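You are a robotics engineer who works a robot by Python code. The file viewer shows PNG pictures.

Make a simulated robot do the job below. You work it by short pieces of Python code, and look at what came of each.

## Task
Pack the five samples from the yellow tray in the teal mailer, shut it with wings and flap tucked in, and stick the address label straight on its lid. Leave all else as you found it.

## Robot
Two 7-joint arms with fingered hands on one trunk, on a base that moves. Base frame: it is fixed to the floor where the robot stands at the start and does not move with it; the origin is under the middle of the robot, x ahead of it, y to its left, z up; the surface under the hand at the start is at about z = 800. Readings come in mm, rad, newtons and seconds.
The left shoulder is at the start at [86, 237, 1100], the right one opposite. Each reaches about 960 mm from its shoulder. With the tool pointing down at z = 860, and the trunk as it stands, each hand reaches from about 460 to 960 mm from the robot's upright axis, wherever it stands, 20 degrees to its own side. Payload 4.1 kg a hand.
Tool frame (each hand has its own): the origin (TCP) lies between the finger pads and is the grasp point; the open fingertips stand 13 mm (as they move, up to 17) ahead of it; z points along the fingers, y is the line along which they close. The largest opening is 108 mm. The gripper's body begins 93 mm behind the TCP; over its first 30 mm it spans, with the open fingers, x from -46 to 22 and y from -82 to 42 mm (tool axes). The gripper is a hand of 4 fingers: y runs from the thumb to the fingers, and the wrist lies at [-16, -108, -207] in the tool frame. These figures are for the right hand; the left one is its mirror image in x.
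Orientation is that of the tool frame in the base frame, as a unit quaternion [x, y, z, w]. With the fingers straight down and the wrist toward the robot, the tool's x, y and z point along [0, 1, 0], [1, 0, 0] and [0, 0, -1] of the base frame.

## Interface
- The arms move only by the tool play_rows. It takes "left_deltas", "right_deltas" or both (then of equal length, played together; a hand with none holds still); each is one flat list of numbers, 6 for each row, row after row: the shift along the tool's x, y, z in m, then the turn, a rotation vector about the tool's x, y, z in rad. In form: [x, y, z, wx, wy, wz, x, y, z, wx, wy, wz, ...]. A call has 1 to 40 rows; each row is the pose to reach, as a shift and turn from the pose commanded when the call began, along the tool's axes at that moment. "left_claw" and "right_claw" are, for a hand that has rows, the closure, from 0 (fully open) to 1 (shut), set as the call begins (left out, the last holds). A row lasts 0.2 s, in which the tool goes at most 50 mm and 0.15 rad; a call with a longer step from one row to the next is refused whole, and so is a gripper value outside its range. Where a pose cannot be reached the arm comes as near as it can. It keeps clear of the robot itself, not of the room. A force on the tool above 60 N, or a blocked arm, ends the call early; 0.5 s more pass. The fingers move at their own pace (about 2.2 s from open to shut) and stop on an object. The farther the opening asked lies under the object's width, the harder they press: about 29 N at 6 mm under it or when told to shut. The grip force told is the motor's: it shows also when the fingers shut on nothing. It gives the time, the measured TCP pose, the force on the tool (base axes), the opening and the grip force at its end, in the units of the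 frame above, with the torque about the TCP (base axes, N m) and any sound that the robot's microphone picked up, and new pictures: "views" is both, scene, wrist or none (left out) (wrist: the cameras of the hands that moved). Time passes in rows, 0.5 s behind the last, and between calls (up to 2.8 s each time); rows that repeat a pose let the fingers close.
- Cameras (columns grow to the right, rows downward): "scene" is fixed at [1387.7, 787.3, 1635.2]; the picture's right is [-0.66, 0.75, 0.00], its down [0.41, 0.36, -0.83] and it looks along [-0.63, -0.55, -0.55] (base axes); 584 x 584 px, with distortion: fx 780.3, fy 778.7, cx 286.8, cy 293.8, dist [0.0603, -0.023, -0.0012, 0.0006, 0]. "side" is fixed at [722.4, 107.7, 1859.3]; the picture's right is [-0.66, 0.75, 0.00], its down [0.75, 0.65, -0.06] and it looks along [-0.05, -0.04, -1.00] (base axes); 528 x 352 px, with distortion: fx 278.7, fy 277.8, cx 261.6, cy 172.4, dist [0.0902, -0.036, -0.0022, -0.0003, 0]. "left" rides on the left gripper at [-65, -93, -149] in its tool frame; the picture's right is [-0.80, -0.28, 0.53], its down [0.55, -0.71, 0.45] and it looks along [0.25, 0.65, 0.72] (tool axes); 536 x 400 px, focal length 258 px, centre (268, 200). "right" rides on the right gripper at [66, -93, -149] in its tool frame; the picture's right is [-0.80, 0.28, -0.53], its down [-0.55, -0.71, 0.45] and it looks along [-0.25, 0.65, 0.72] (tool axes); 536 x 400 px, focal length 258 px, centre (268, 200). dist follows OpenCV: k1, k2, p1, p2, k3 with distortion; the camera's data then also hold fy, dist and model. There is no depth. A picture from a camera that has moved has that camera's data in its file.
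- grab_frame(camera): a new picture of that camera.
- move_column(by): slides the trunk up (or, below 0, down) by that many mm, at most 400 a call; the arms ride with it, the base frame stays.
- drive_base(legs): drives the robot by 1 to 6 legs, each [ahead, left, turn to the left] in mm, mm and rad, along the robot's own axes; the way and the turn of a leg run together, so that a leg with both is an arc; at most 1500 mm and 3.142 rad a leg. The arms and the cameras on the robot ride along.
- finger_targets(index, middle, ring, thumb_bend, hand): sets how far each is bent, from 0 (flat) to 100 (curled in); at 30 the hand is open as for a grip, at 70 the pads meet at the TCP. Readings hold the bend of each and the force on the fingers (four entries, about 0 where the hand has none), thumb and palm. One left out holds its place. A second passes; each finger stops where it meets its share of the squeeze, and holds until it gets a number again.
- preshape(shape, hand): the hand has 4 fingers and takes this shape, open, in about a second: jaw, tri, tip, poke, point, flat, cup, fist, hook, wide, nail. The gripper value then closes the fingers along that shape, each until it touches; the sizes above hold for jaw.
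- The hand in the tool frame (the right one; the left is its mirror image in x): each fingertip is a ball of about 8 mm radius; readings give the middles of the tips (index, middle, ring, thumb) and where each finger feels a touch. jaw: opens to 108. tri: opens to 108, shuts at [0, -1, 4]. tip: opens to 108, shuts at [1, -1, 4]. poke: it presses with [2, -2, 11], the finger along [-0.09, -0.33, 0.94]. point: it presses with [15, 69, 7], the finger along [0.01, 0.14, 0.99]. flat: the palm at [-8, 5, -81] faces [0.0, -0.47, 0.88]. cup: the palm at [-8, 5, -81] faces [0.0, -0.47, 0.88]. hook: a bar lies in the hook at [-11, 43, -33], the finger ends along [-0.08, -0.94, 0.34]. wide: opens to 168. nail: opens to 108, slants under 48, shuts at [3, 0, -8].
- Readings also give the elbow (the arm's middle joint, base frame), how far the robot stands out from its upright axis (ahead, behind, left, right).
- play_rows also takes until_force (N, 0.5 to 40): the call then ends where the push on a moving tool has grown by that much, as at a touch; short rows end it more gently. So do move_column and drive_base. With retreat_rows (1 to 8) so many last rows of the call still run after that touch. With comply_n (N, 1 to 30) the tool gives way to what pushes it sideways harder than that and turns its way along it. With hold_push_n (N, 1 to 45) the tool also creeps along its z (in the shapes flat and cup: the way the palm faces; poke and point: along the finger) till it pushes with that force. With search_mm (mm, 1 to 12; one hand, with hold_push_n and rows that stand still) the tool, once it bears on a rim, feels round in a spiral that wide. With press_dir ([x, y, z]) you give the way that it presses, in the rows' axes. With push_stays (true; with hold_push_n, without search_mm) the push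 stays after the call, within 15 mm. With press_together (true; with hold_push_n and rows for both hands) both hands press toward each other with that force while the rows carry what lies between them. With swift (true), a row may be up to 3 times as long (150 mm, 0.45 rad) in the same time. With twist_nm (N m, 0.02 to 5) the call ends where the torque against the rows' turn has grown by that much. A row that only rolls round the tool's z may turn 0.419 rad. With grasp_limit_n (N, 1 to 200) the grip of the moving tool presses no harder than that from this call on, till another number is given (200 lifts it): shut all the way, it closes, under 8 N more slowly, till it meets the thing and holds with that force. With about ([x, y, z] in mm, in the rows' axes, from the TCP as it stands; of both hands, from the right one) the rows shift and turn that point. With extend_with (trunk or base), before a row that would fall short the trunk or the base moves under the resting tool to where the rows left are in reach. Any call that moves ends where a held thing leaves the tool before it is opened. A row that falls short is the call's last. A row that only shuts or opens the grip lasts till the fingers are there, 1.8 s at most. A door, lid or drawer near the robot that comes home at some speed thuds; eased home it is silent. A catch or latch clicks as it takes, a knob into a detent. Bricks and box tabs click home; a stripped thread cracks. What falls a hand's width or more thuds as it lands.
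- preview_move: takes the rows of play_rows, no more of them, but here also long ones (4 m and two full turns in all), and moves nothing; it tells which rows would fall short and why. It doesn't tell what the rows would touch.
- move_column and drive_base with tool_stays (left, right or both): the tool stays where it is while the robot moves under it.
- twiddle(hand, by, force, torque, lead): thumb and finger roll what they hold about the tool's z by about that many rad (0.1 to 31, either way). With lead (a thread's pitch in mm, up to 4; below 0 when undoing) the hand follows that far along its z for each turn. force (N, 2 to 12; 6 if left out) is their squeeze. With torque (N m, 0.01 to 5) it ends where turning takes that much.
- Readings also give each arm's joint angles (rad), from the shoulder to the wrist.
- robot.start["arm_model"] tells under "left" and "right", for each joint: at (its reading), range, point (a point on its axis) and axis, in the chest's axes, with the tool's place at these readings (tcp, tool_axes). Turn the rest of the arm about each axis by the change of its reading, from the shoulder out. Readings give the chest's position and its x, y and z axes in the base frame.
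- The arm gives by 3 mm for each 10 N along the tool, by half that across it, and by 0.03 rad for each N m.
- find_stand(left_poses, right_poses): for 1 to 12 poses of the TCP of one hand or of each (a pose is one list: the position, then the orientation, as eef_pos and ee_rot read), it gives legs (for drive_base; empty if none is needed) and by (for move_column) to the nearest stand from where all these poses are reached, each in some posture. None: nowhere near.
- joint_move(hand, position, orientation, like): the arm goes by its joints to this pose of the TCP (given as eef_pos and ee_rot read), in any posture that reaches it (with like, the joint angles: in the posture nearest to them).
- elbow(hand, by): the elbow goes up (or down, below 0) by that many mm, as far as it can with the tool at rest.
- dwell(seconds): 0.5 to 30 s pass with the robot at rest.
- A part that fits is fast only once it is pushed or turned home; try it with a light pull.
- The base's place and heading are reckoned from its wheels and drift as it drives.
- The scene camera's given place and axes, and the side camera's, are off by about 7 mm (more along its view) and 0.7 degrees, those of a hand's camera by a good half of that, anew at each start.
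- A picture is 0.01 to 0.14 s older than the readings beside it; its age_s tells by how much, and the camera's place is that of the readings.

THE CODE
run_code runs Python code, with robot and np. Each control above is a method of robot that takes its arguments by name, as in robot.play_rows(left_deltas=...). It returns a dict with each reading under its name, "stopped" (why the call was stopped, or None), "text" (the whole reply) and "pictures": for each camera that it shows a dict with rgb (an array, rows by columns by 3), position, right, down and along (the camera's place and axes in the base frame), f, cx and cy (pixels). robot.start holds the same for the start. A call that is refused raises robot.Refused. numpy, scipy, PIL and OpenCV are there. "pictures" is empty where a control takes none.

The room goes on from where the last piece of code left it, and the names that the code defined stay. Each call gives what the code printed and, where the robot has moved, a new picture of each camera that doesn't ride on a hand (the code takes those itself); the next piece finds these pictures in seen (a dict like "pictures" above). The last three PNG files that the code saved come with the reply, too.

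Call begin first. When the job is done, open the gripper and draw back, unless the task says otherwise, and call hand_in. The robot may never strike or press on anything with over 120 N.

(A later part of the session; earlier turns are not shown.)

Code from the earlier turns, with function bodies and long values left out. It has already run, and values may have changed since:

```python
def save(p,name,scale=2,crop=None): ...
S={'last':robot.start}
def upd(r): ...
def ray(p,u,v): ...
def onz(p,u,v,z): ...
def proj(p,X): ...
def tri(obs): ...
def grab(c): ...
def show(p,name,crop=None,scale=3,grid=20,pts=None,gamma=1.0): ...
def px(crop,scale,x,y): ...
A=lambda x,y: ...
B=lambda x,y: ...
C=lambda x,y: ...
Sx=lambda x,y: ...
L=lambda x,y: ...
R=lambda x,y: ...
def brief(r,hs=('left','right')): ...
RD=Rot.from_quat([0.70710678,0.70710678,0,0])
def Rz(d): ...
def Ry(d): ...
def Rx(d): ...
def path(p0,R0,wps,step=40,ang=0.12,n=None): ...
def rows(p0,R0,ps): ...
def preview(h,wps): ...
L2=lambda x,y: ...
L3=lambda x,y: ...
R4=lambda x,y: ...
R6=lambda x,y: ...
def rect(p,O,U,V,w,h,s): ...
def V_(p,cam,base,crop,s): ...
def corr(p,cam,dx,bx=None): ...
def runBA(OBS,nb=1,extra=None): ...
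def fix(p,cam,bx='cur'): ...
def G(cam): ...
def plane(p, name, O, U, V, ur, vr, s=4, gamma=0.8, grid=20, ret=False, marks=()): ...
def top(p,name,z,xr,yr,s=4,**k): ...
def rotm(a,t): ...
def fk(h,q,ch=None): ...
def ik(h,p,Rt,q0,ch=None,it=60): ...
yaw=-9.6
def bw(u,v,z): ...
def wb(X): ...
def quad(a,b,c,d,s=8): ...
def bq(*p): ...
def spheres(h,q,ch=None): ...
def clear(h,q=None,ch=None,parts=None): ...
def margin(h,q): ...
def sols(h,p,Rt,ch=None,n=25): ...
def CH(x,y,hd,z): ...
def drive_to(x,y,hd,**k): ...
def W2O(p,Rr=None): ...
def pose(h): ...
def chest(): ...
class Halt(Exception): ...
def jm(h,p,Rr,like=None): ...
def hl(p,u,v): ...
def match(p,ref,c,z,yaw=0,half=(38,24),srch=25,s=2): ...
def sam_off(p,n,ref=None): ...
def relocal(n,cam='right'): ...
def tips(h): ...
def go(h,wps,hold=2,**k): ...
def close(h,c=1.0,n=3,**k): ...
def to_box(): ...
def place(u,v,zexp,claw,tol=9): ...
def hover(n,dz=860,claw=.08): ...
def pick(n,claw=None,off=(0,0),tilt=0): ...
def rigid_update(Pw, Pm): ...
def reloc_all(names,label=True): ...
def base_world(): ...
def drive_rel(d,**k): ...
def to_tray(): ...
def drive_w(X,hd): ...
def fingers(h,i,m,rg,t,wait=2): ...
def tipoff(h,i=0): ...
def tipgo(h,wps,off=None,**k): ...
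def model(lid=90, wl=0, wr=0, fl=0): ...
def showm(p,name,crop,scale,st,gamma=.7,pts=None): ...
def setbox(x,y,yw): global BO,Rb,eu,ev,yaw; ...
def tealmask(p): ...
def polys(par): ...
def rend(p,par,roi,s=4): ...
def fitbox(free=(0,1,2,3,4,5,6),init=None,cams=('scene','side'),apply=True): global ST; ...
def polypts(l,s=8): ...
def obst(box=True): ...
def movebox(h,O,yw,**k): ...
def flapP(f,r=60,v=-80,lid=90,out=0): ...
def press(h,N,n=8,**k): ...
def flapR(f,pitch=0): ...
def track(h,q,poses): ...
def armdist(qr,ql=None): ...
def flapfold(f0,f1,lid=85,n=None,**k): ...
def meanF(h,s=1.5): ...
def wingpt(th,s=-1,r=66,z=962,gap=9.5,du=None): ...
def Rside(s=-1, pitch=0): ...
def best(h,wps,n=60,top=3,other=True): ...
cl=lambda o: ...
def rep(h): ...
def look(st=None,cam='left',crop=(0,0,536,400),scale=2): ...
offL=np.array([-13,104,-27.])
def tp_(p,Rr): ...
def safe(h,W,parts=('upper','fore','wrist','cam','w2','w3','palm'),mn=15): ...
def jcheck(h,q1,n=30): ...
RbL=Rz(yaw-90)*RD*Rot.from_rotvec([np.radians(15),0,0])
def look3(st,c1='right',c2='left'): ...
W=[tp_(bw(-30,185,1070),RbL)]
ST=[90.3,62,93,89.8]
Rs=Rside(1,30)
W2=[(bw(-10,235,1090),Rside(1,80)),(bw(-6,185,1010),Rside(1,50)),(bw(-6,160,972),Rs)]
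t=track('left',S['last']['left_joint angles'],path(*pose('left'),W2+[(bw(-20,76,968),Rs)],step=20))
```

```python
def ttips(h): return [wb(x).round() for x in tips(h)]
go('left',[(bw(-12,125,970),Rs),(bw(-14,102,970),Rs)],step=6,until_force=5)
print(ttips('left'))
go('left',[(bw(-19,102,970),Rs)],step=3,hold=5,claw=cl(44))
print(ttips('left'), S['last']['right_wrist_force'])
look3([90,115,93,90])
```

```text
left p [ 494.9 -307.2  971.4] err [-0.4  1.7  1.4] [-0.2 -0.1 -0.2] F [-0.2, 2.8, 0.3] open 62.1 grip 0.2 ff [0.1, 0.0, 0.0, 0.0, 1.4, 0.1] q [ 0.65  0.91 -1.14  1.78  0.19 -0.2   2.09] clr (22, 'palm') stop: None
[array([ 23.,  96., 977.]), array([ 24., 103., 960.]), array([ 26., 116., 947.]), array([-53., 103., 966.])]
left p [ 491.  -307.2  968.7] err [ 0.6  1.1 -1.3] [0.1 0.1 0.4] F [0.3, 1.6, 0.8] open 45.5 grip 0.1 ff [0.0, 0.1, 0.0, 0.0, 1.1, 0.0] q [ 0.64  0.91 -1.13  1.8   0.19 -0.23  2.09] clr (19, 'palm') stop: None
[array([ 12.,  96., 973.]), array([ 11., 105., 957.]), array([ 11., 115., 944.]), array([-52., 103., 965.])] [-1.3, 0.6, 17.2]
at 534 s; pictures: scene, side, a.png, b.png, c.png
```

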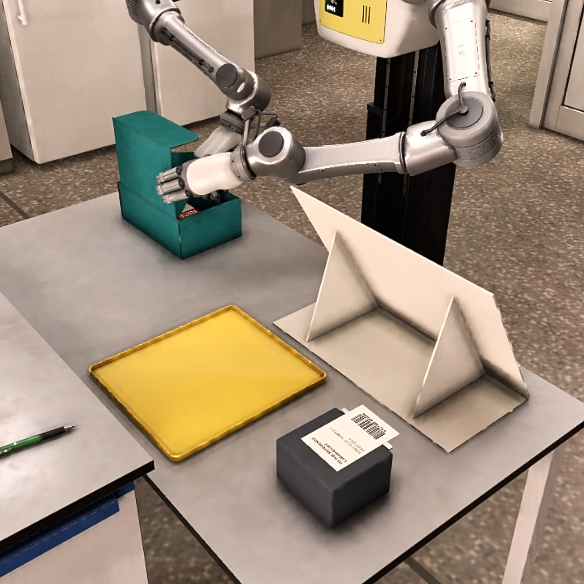

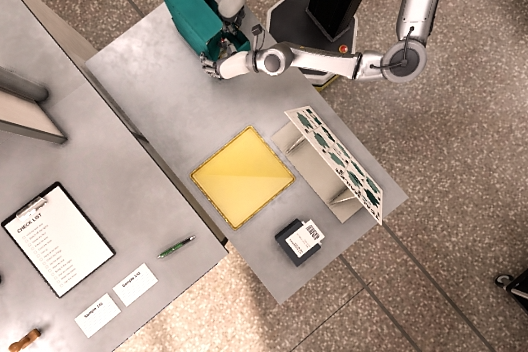

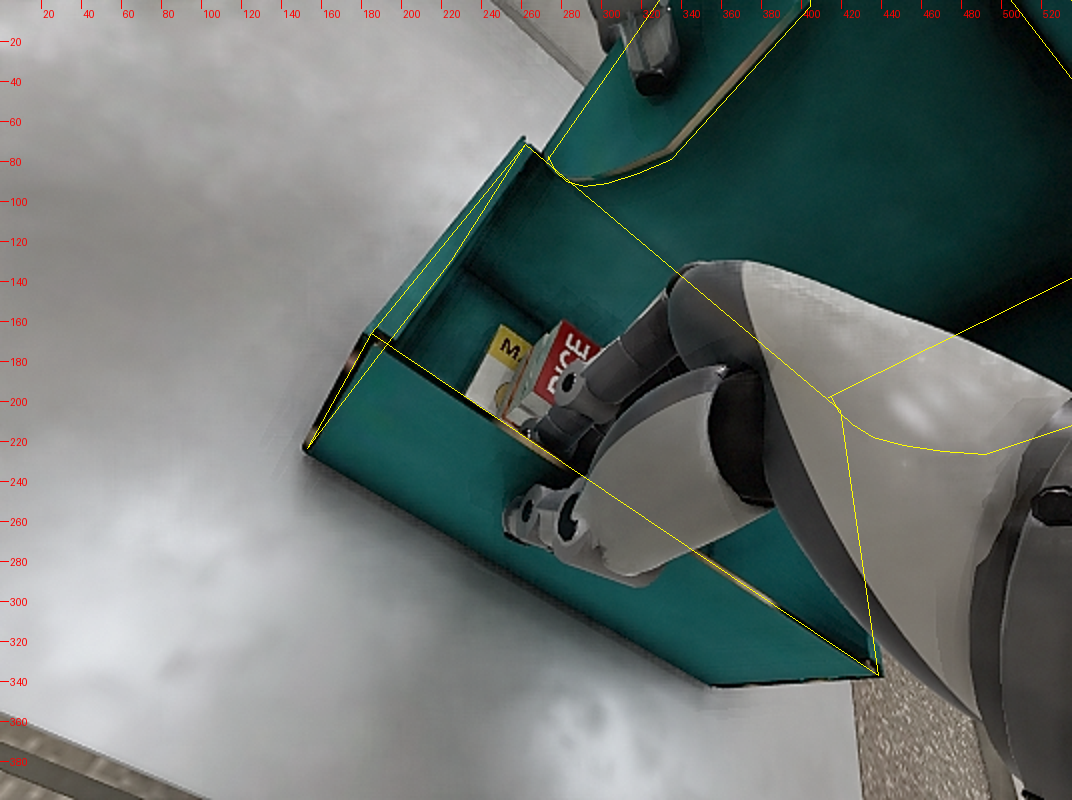

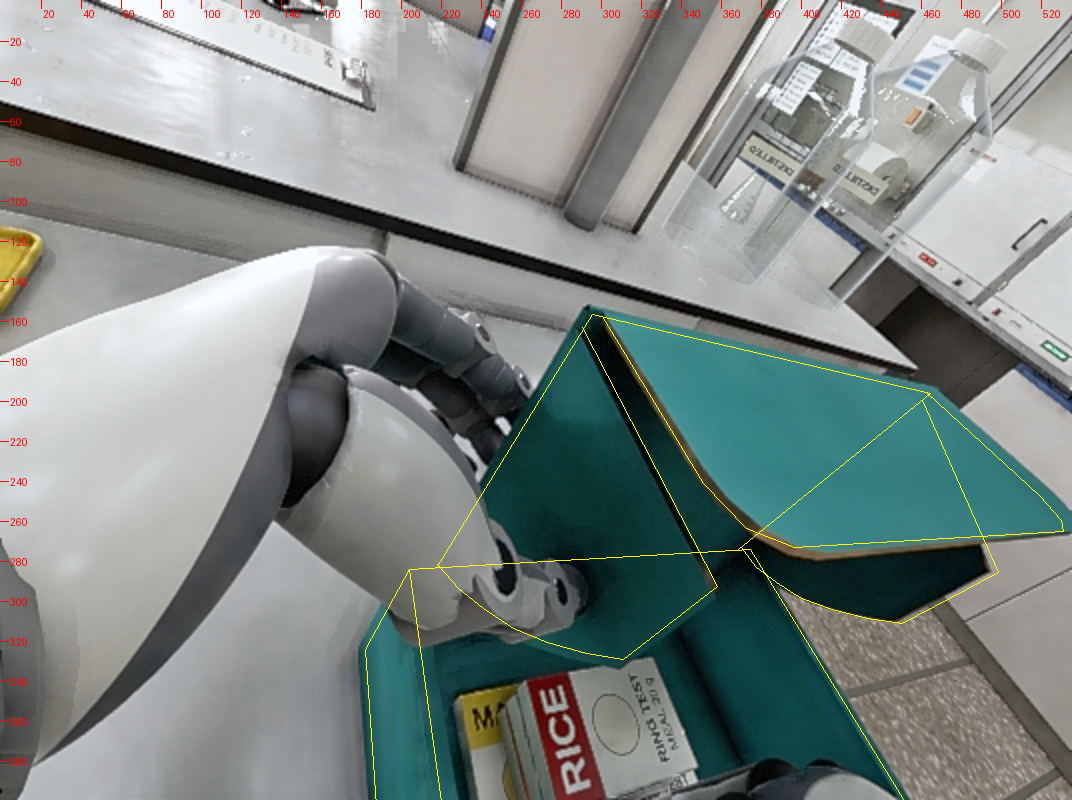

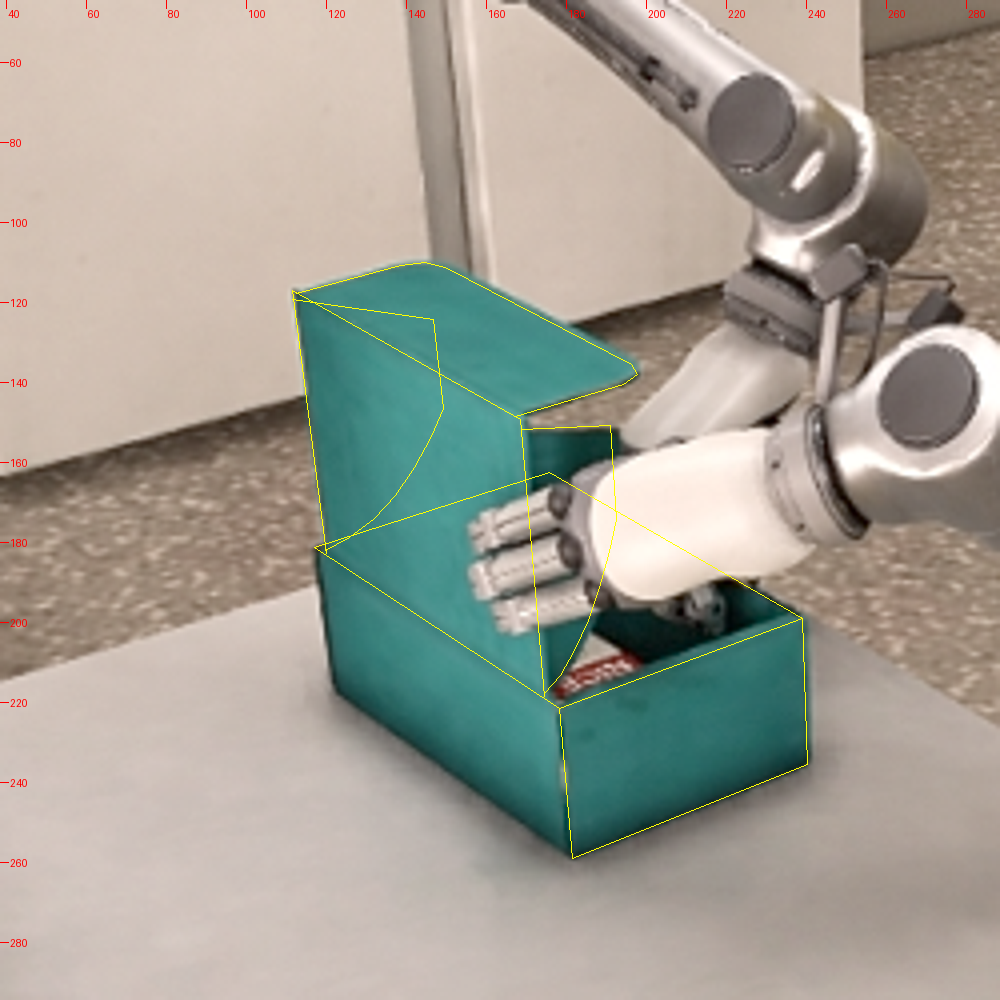

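```python
go('left',[(bw(-20,86,970),Rs)],step=3,until_force=5)
print(ttips('left'), S['last']['right_wrist_force'])
look3([90,130,93,90])
```

```text
left p [ 486.  -324.9  969.2] err [-1.2 -0.9 -0.8] [ 0.1  0.2 -0.4] F [-0.3, 1.2, 0.3] open 42.2 grip 0.0 ff [0.0, 0.1, 0.0, 0.0, 1.9, 0.0] q [ 0.65  0.88 -1.14  1.8   0.19 -0.25  2.08] clr (4, 'palm') stop: None
[array([  9.,  77., 973.]), array([  8.,  87., 958.]), array([  9.,  97., 945.]), array([-51.,  83., 965.])] [-0.8, -1.1, 17.1]
at 536 s; pictures: scene, side, a.png, b.png, c.png
```

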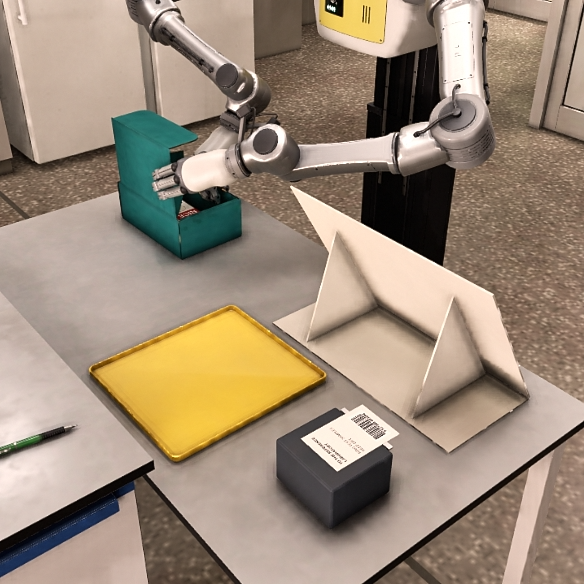

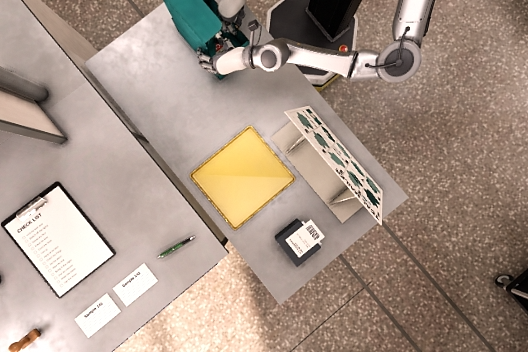

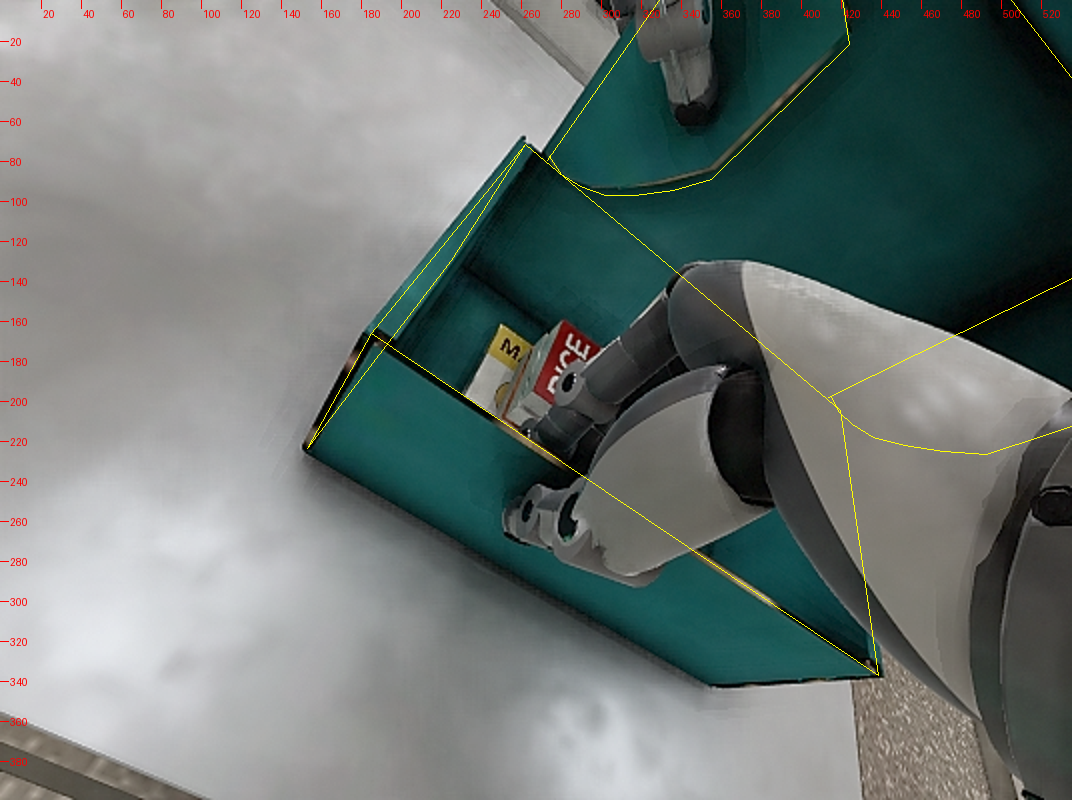

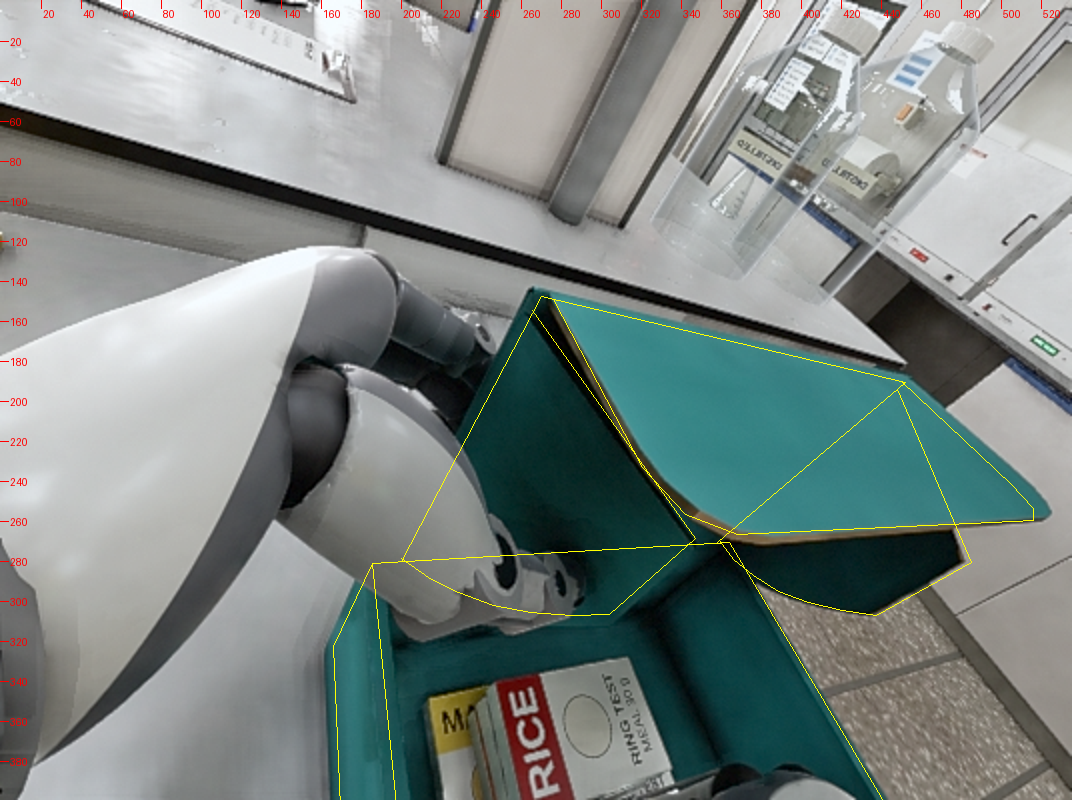

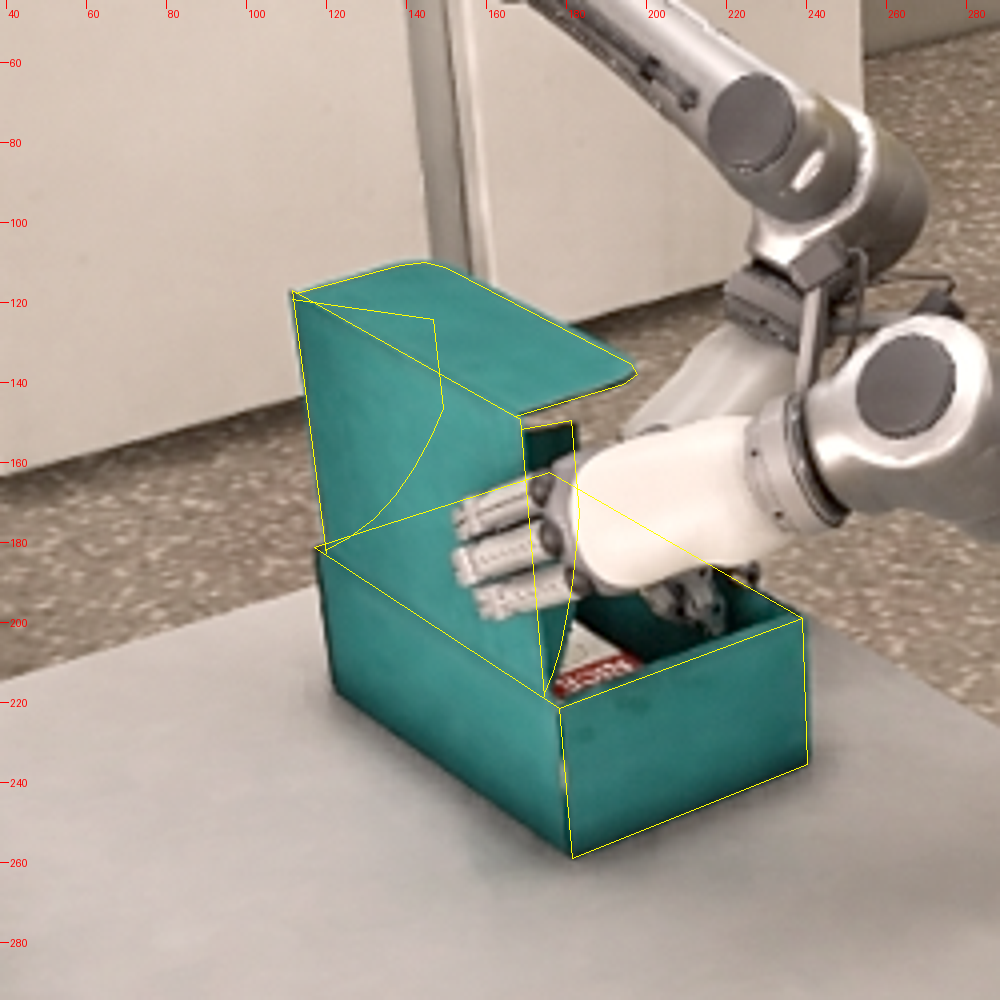

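```python
go('left',[(bw(-18,110,970),Rs),(bw(-14,150,972),Rs)],step=8,hold=4)
look3([90,87,93,90])
```

```text
left p [ 502.8 -262.5  974.1] err [ 1.  -1.2  2.1] [-0.  -0.4  0.3] F [-0.1, 0.3, 0.3] open 44.3 grip 0.1 ff [0.1, 0.1, 0.1, 0.0, 0.0, 0.0] q [ 0.63  0.99 -1.13  1.78  0.24 -0.12  2.06] clr (53, 'wrist') stop: None
at 539 s; pictures: scene, side, a.png, b.png, c.png
```

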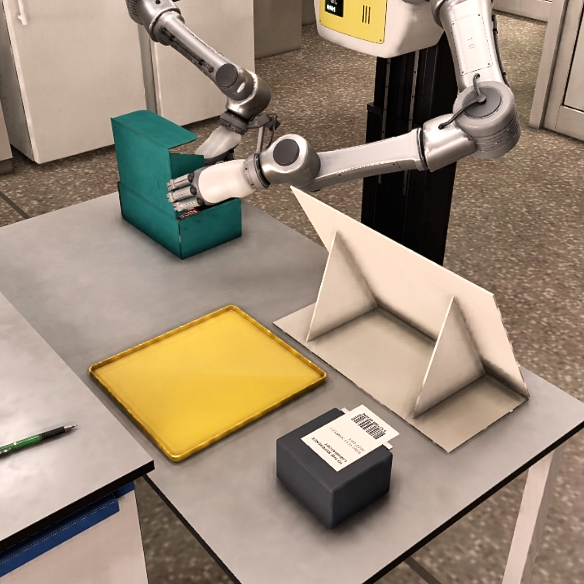

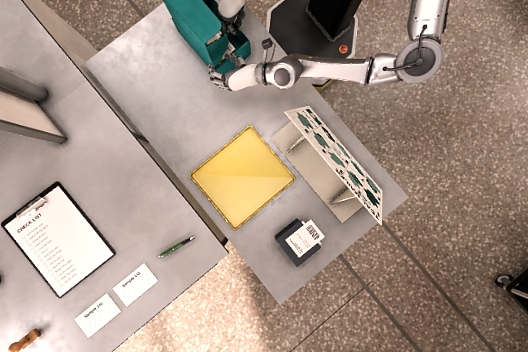

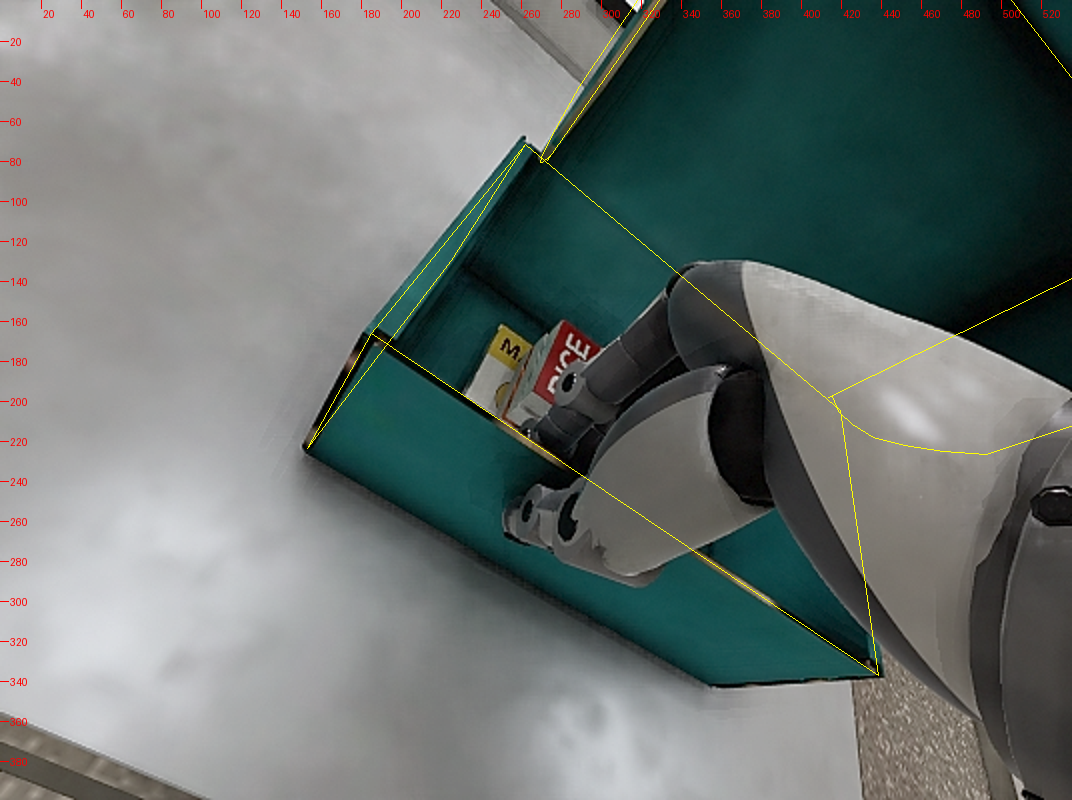

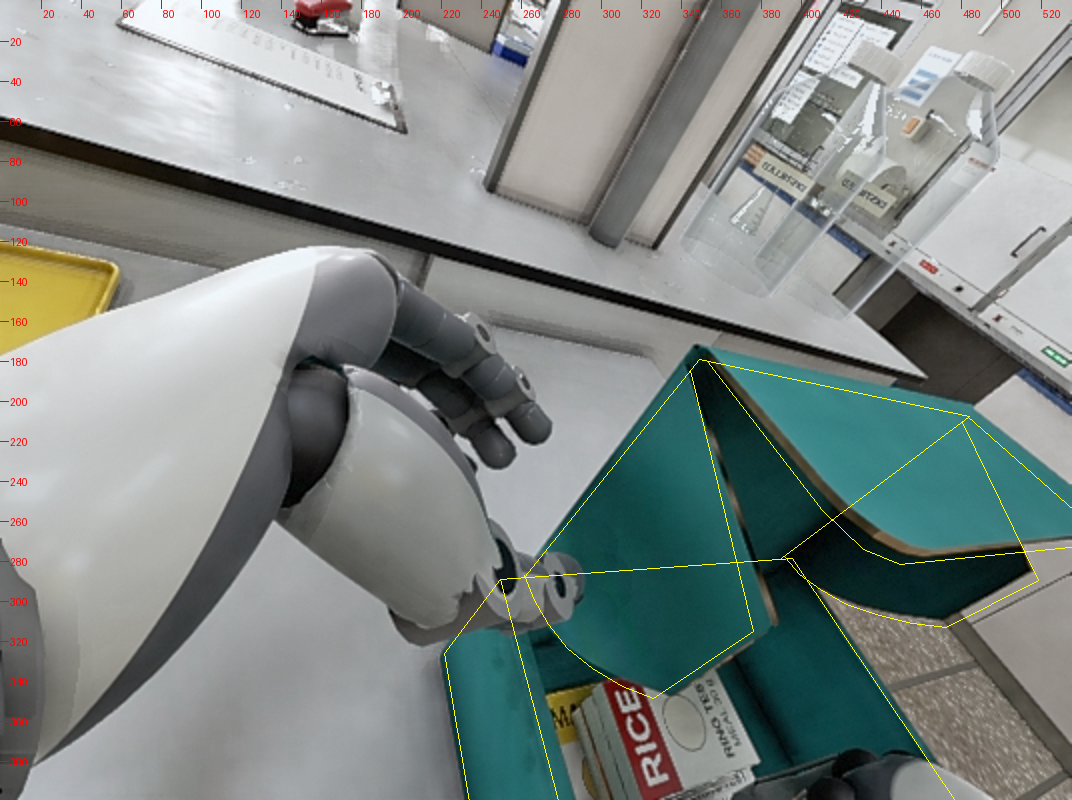

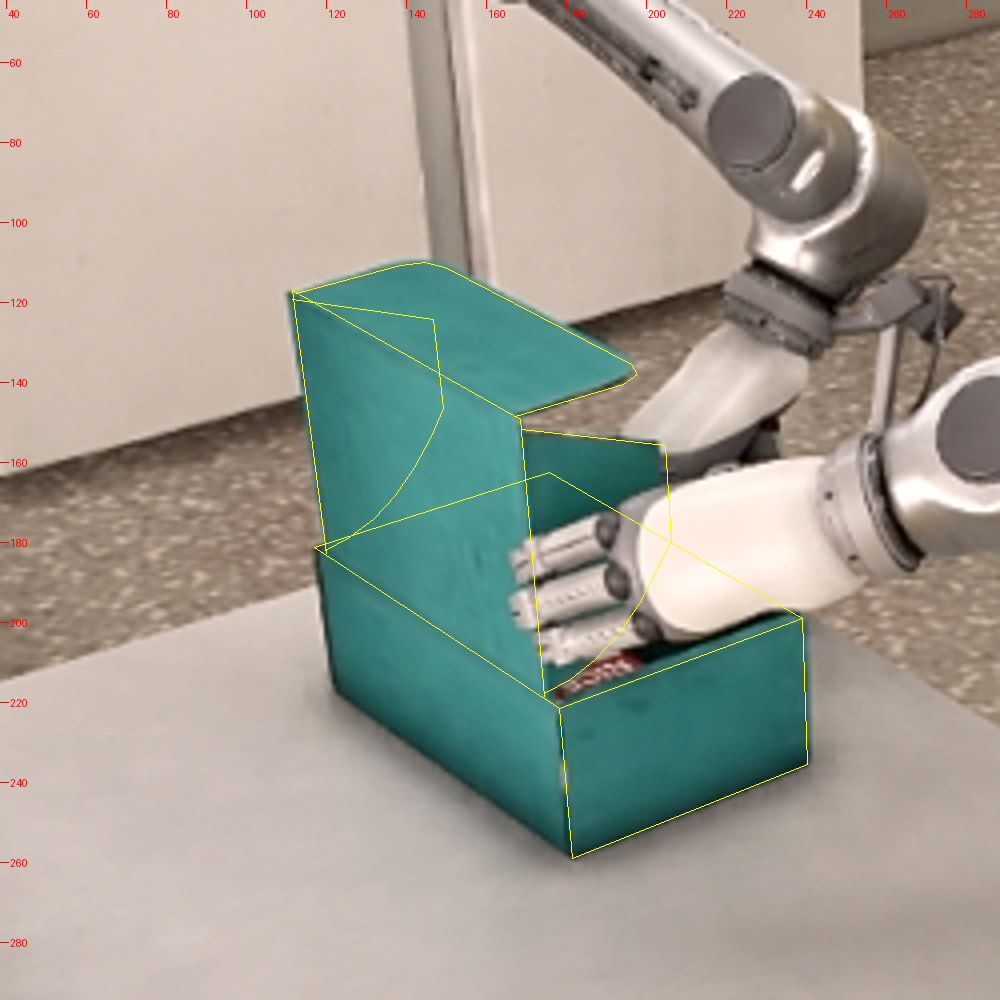

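```python
ST=[90.8,89.5,93,89.8]; obst()
RL0=Rz(yaw-90)*RD
W=[(bw(-6,185,1010),Rside(1,50)),(bw(-5,215,1090),Rside(1,80)),(bw(20,190,1110),RL0),(bw(45,85,1090),RL0)]
safe('left',W); preview('left',W)
go('left',W,step=25,claw=cl(8))
print(S['last']['left_fingertips'],ttips('left'))
def lidpt(a,al=None,v=74,off=9.5):
    if al is None: al=138-(90-a)*0.3 if a>=30 else 120-(30-a)*0.14
    t=np.radians(a)
    return bw(-al*np.cos(t)+off*np.sin(t),v,888+al*np.sin(t)+off*np.cos(t))
offI=np.array(S['last']['left_fingertips'][0]); print(offI)
Wl=[(lidpt(a)-RL0.apply(offI),RL0) for a in range(95,-1,-5)]
preview('left',Wl)
t=track('left',S['last']['left_joint angles'],path(*pose('left'),Wl[:7],step=20)); print(min(armdist(S['last']['right_joint angles'],x) for x in t))
fitbox(free=(0,1,2,3,4,6),apply=False)
look3(ST)
```

```text
pred clearance (58, 'wrist') margin 0.41 [ 1.58  0.76 -1.5   1.34  2.23 -0.94 -0.86]
every row is in reach
left fingertips at the last pose, as now bent (base frame): [[544.0, -339.0, 1084.0], [562.0, -341.0, 1085.0], [579.0, -343.0, 1088.0], [561.0, -281.0, 1086.0]]
left p [ 552.7 -335.6 1089.2] err [ 1.3 -1.8 -0.8] [-0.2  0.  -0.1] F [-0.3, -0.4, -0.3] open 7.3 grip 0.1 ff [0.0, 0.1, 0.0, 0.0, 0.0, 0.1] q [ 1.56  0.77 -1.46  1.38  2.19 -0.95 -0.83] clr (125, 'palm') stop: None
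[[-7.4, 11.1, 4.0], [9.3, 12.0, 4.4], [27.5, 12.1, 0.9], [-0.4, -12.9, 2.9]] [array([  39.,   72., 1085.]), array([  56.,   71., 1085.]), array([  74.,   71., 1088.]), array([  46.,   96., 1086.])]
[-7.4 11.1  4. ]
every row is in reach
left fingertips at the last pose, as now bent (base frame): [[392.0, -302.0, 897.0], [410.0, -305.0, 897.0], [427.0, -307.0, 900.0], [402.0, -279.0, 898.0]]
(147, 'wrist', 'palm')
fit x,y,yaw,lid,wl,wr,fl [ 495.  -411.    -8.3   91.    88.3   93.    88.8]
at 546 s; pictures: scene, side, a.png, b.png, c.png
```

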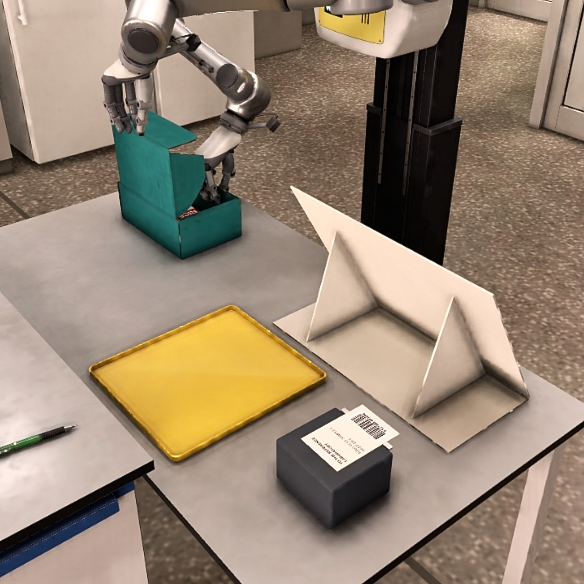

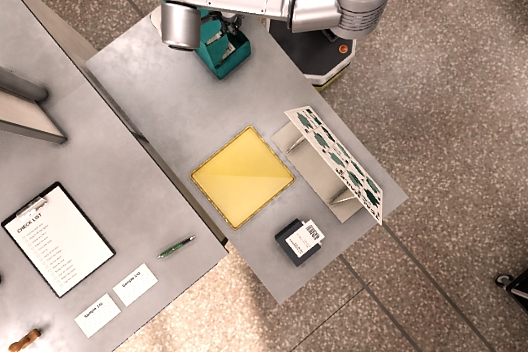

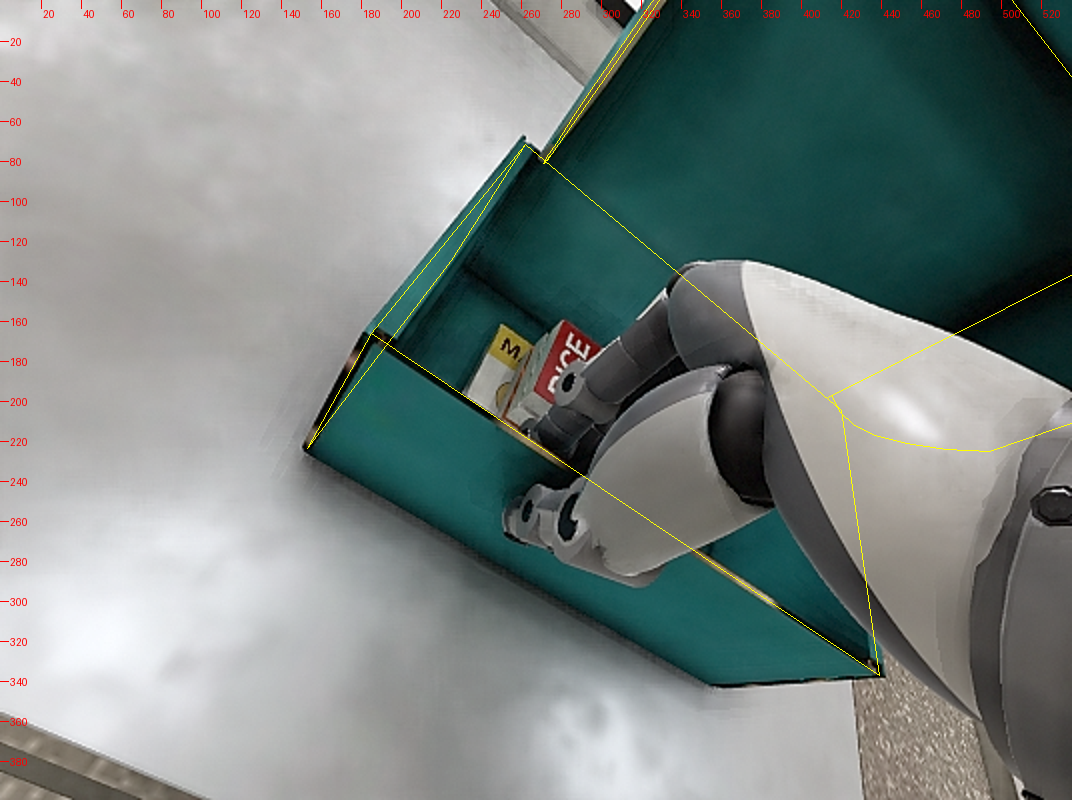

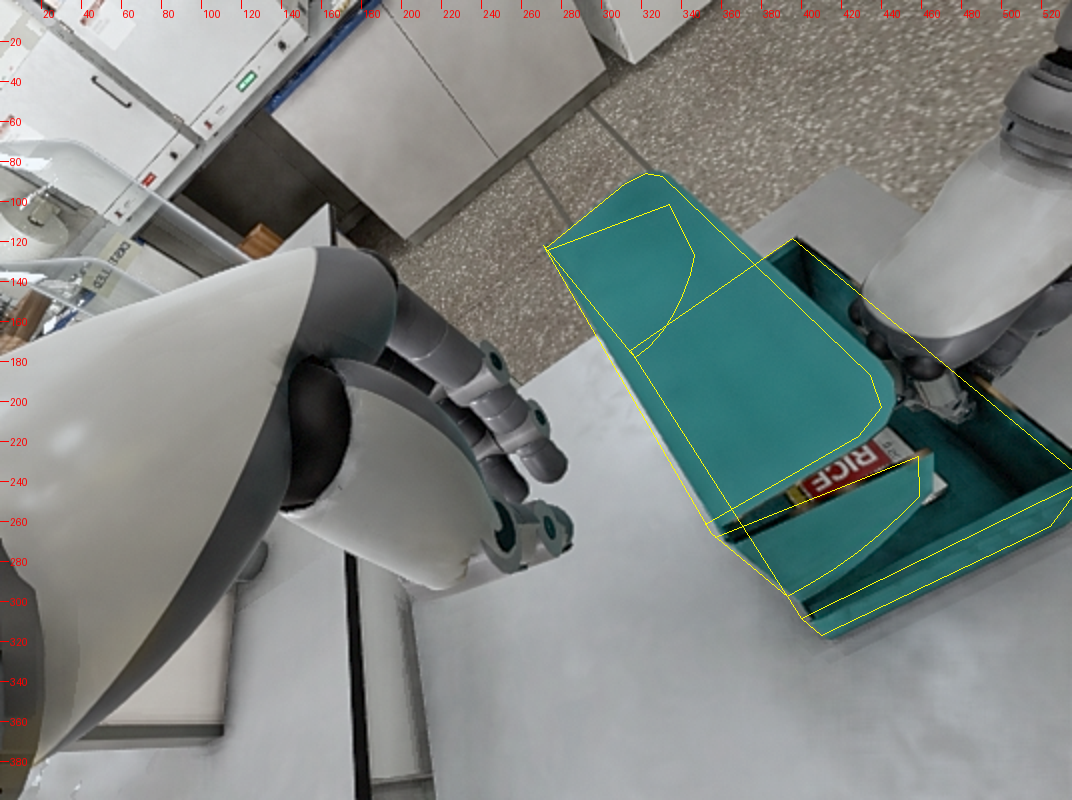

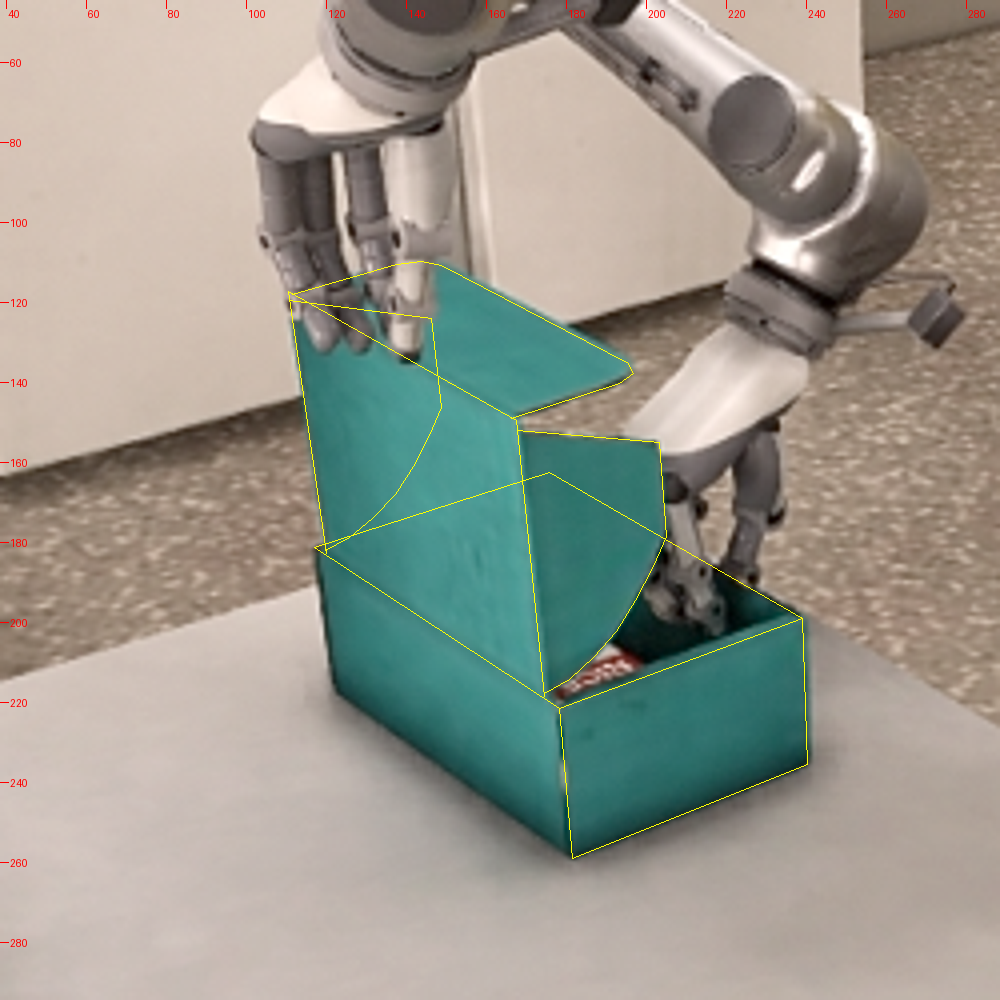

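```python
def lidgo(as_,**k):
    k.setdefault('step',5); k.setdefault('until_force',6)
    r=go('left',[(lidpt(a)-RL0.apply(offI),RL0) for a in as_],quiet=True,**k)
    print('lid cmd',as_[-1],'tip',wb(tips('left')[0]).round(1),'want',wb(lidpt(as_[-1])).round(1),'F',r['left_wrist_force'],'ff',r['left_finger forces'],'stop',r['stopped'])
    return r
go('left',[(lidpt(97)-RL0.apply(offI),RL0)],step=15)
for as_ in ([92,88],[84],[80],[76],[72]):
    r=lidgo(as_)
    if r['stopped']: break
print(S['last']['right_wrist_force'])
fitbox(free=(0,1,2,3,4,6),init={3:72},apply=False)
look3([72,89.5,93,90])
```

```text
left p [ 539.4 -330.4 1029.2] err [-1.   1.8 -0.7] [ 0.3  0.3 -0.2] F [-0.3, -0.5, 0.3] open 7.3 grip 0.1 ff [0.0, 0.1, 0.0, 0.0, 0.1, 0.1] q [ 1.49  0.77 -1.5   1.43  2.15 -0.86 -0.83] clr (66, 'palm') stop: None
lid cmd 88 tip [   4.    76.2 1025.3] want [   4.7   74.  1025.6] F [0.6, -0.3, -0.3] ff [0.4, 0.0, 0.0, 0.0, 0.0, 0.1] stop None
lid cmd 84 tip [  -6.6   72.7 1023.8] want [  -4.8   74.  1024.4] F [-0.2, 0.7, 0.6] ff [0.3, 0.0, 0.1, 0.0, 0.0, 0.0] stop None
lid cmd 80 tip [ -16.6   71.9 1025. ] want [ -14.1   74.  1022.6] F [0.9, -0.8, 0.1] ff [0.9, 0.0, 0.0, 0.0, 0.0, 0.1] stop None
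lid cmd 76 tip [ -23.8   74.8 1020.7] want [ -23.2   74.  1020.1] F [0.7, -0.1, 0.3] ff [1.5, 0.0, 0.0, 0.0, 0.0, 0.0] stop None
lid cmd 72 tip [ -33.    73.4 1016.9] want [ -31.9   74.  1017. ] F [1.8, 0.5, 0.8] ff [1.9, 0.1, 0.0, 0.0, 0.0, 0.0] stop None
[-0.1, -1.0, 16.4]
fit x,y,yaw,lid,wl,wr,fl [ 495.3 -410.2   -8.2   73.4   89.7   93.   112.9]
at 555 s; pictures: scene, side, a.png, b.png, c.png
```

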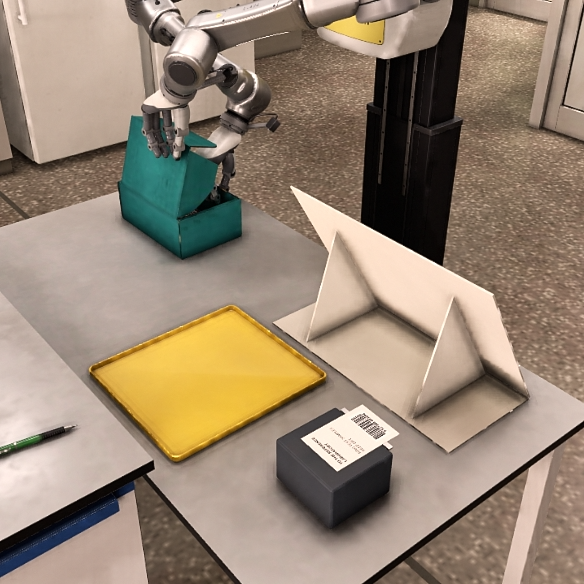

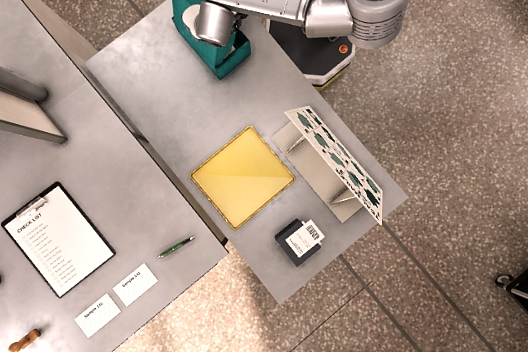

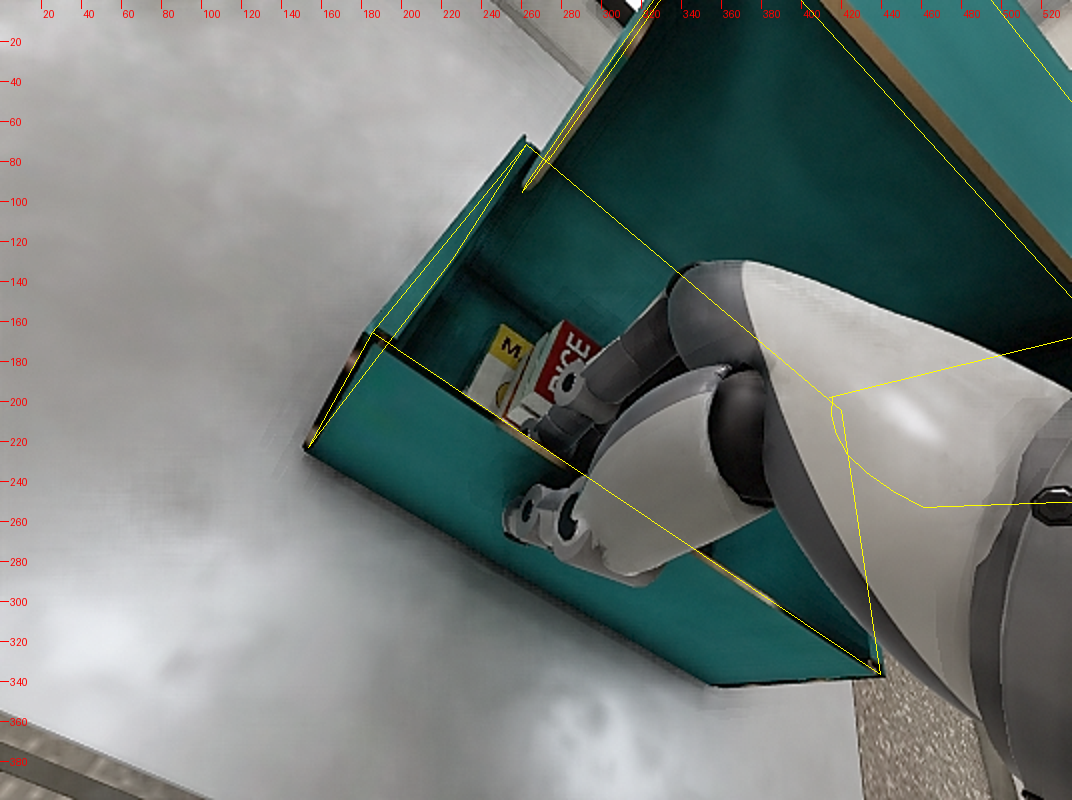

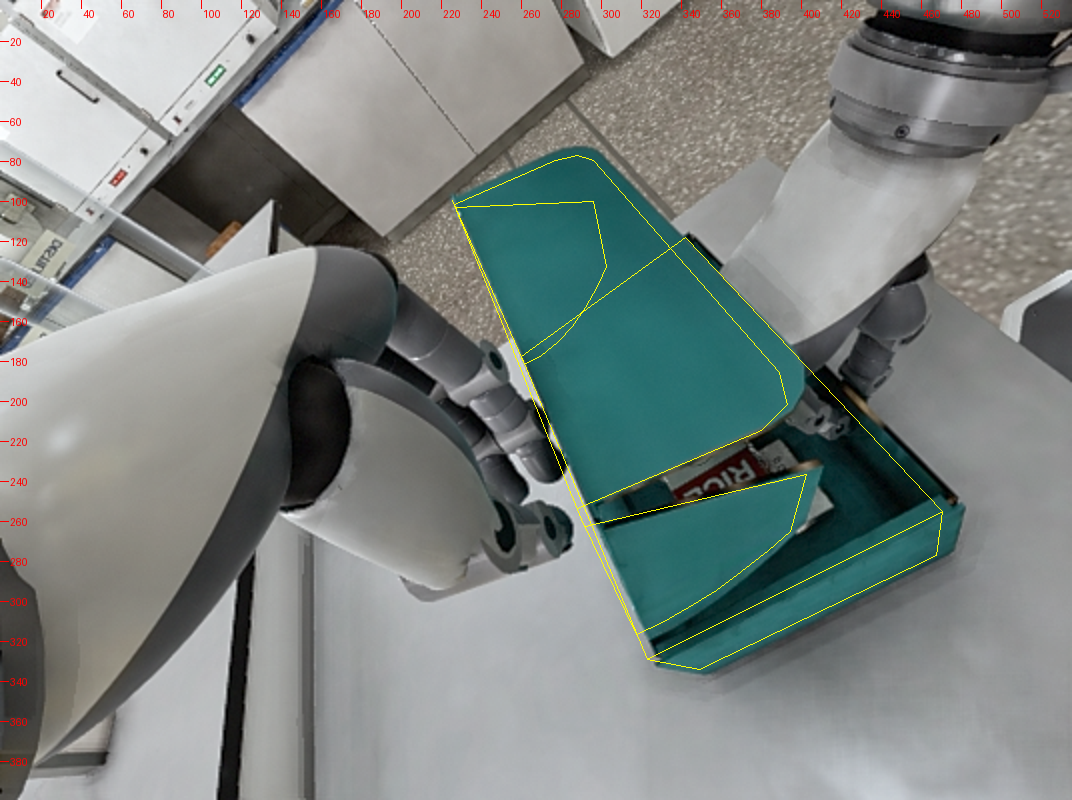

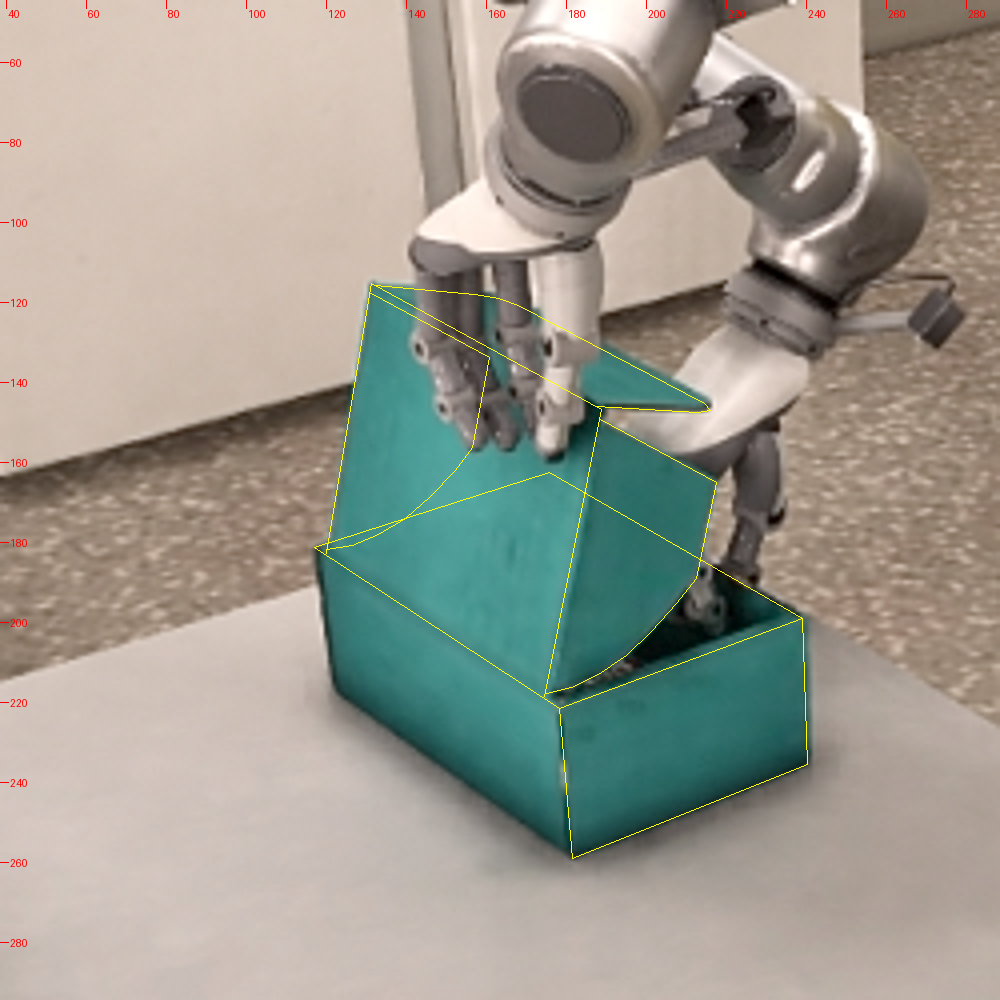

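```python
for as_ in ([68],[65],[62]):
    r=lidgo(as_,until_force=3)
    print('   right F',r['right_wrist_force'],r['right_finger forces'])
    if r['stopped']: break
look3([as_[-1],89.5,93,90])
```

```text
lid cmd 68 tip [ -44.3   74.  1013.5] want [ -40.4   74.  1013.4] F [1.5, 0.4, -0.2] ff [1.4, 0.0, 0.0, 0.1, 0.1, 0.0] stop None
   right F [-0.6, -1.9, 16.6] [15.6, 15.3, 0.1, 0.0, 31.1, 0.0]
lid cmd 65 tip [ -48.5   72.2 1011. ] want [ -46.5   74.  1010.3] F [2.0, 1.3, 0.2] ff [2.0, 0.0, 0.0, 0.1, 0.0, 0.1] stop None
   right F [0.2, -0.4, 18.1] [15.8, 15.2, 0.0, 0.1, 31.1, 0.1]
lid cmd 62 tip [ -54.    72.1 1006.7] want [ -52.5   74.  1006.9] F [1.2, 1.1, 2.1] ff [1.6, 0.0, 0.0, 0.1, 0.1, 0.0] stop None
   right F [0.4, -0.6, 18.0] [15.8, 15.4, 0.0, 0.1, 30.9, 0.0]
at 559 s; pictures: scene, side, a.png, b.png, c.png
```

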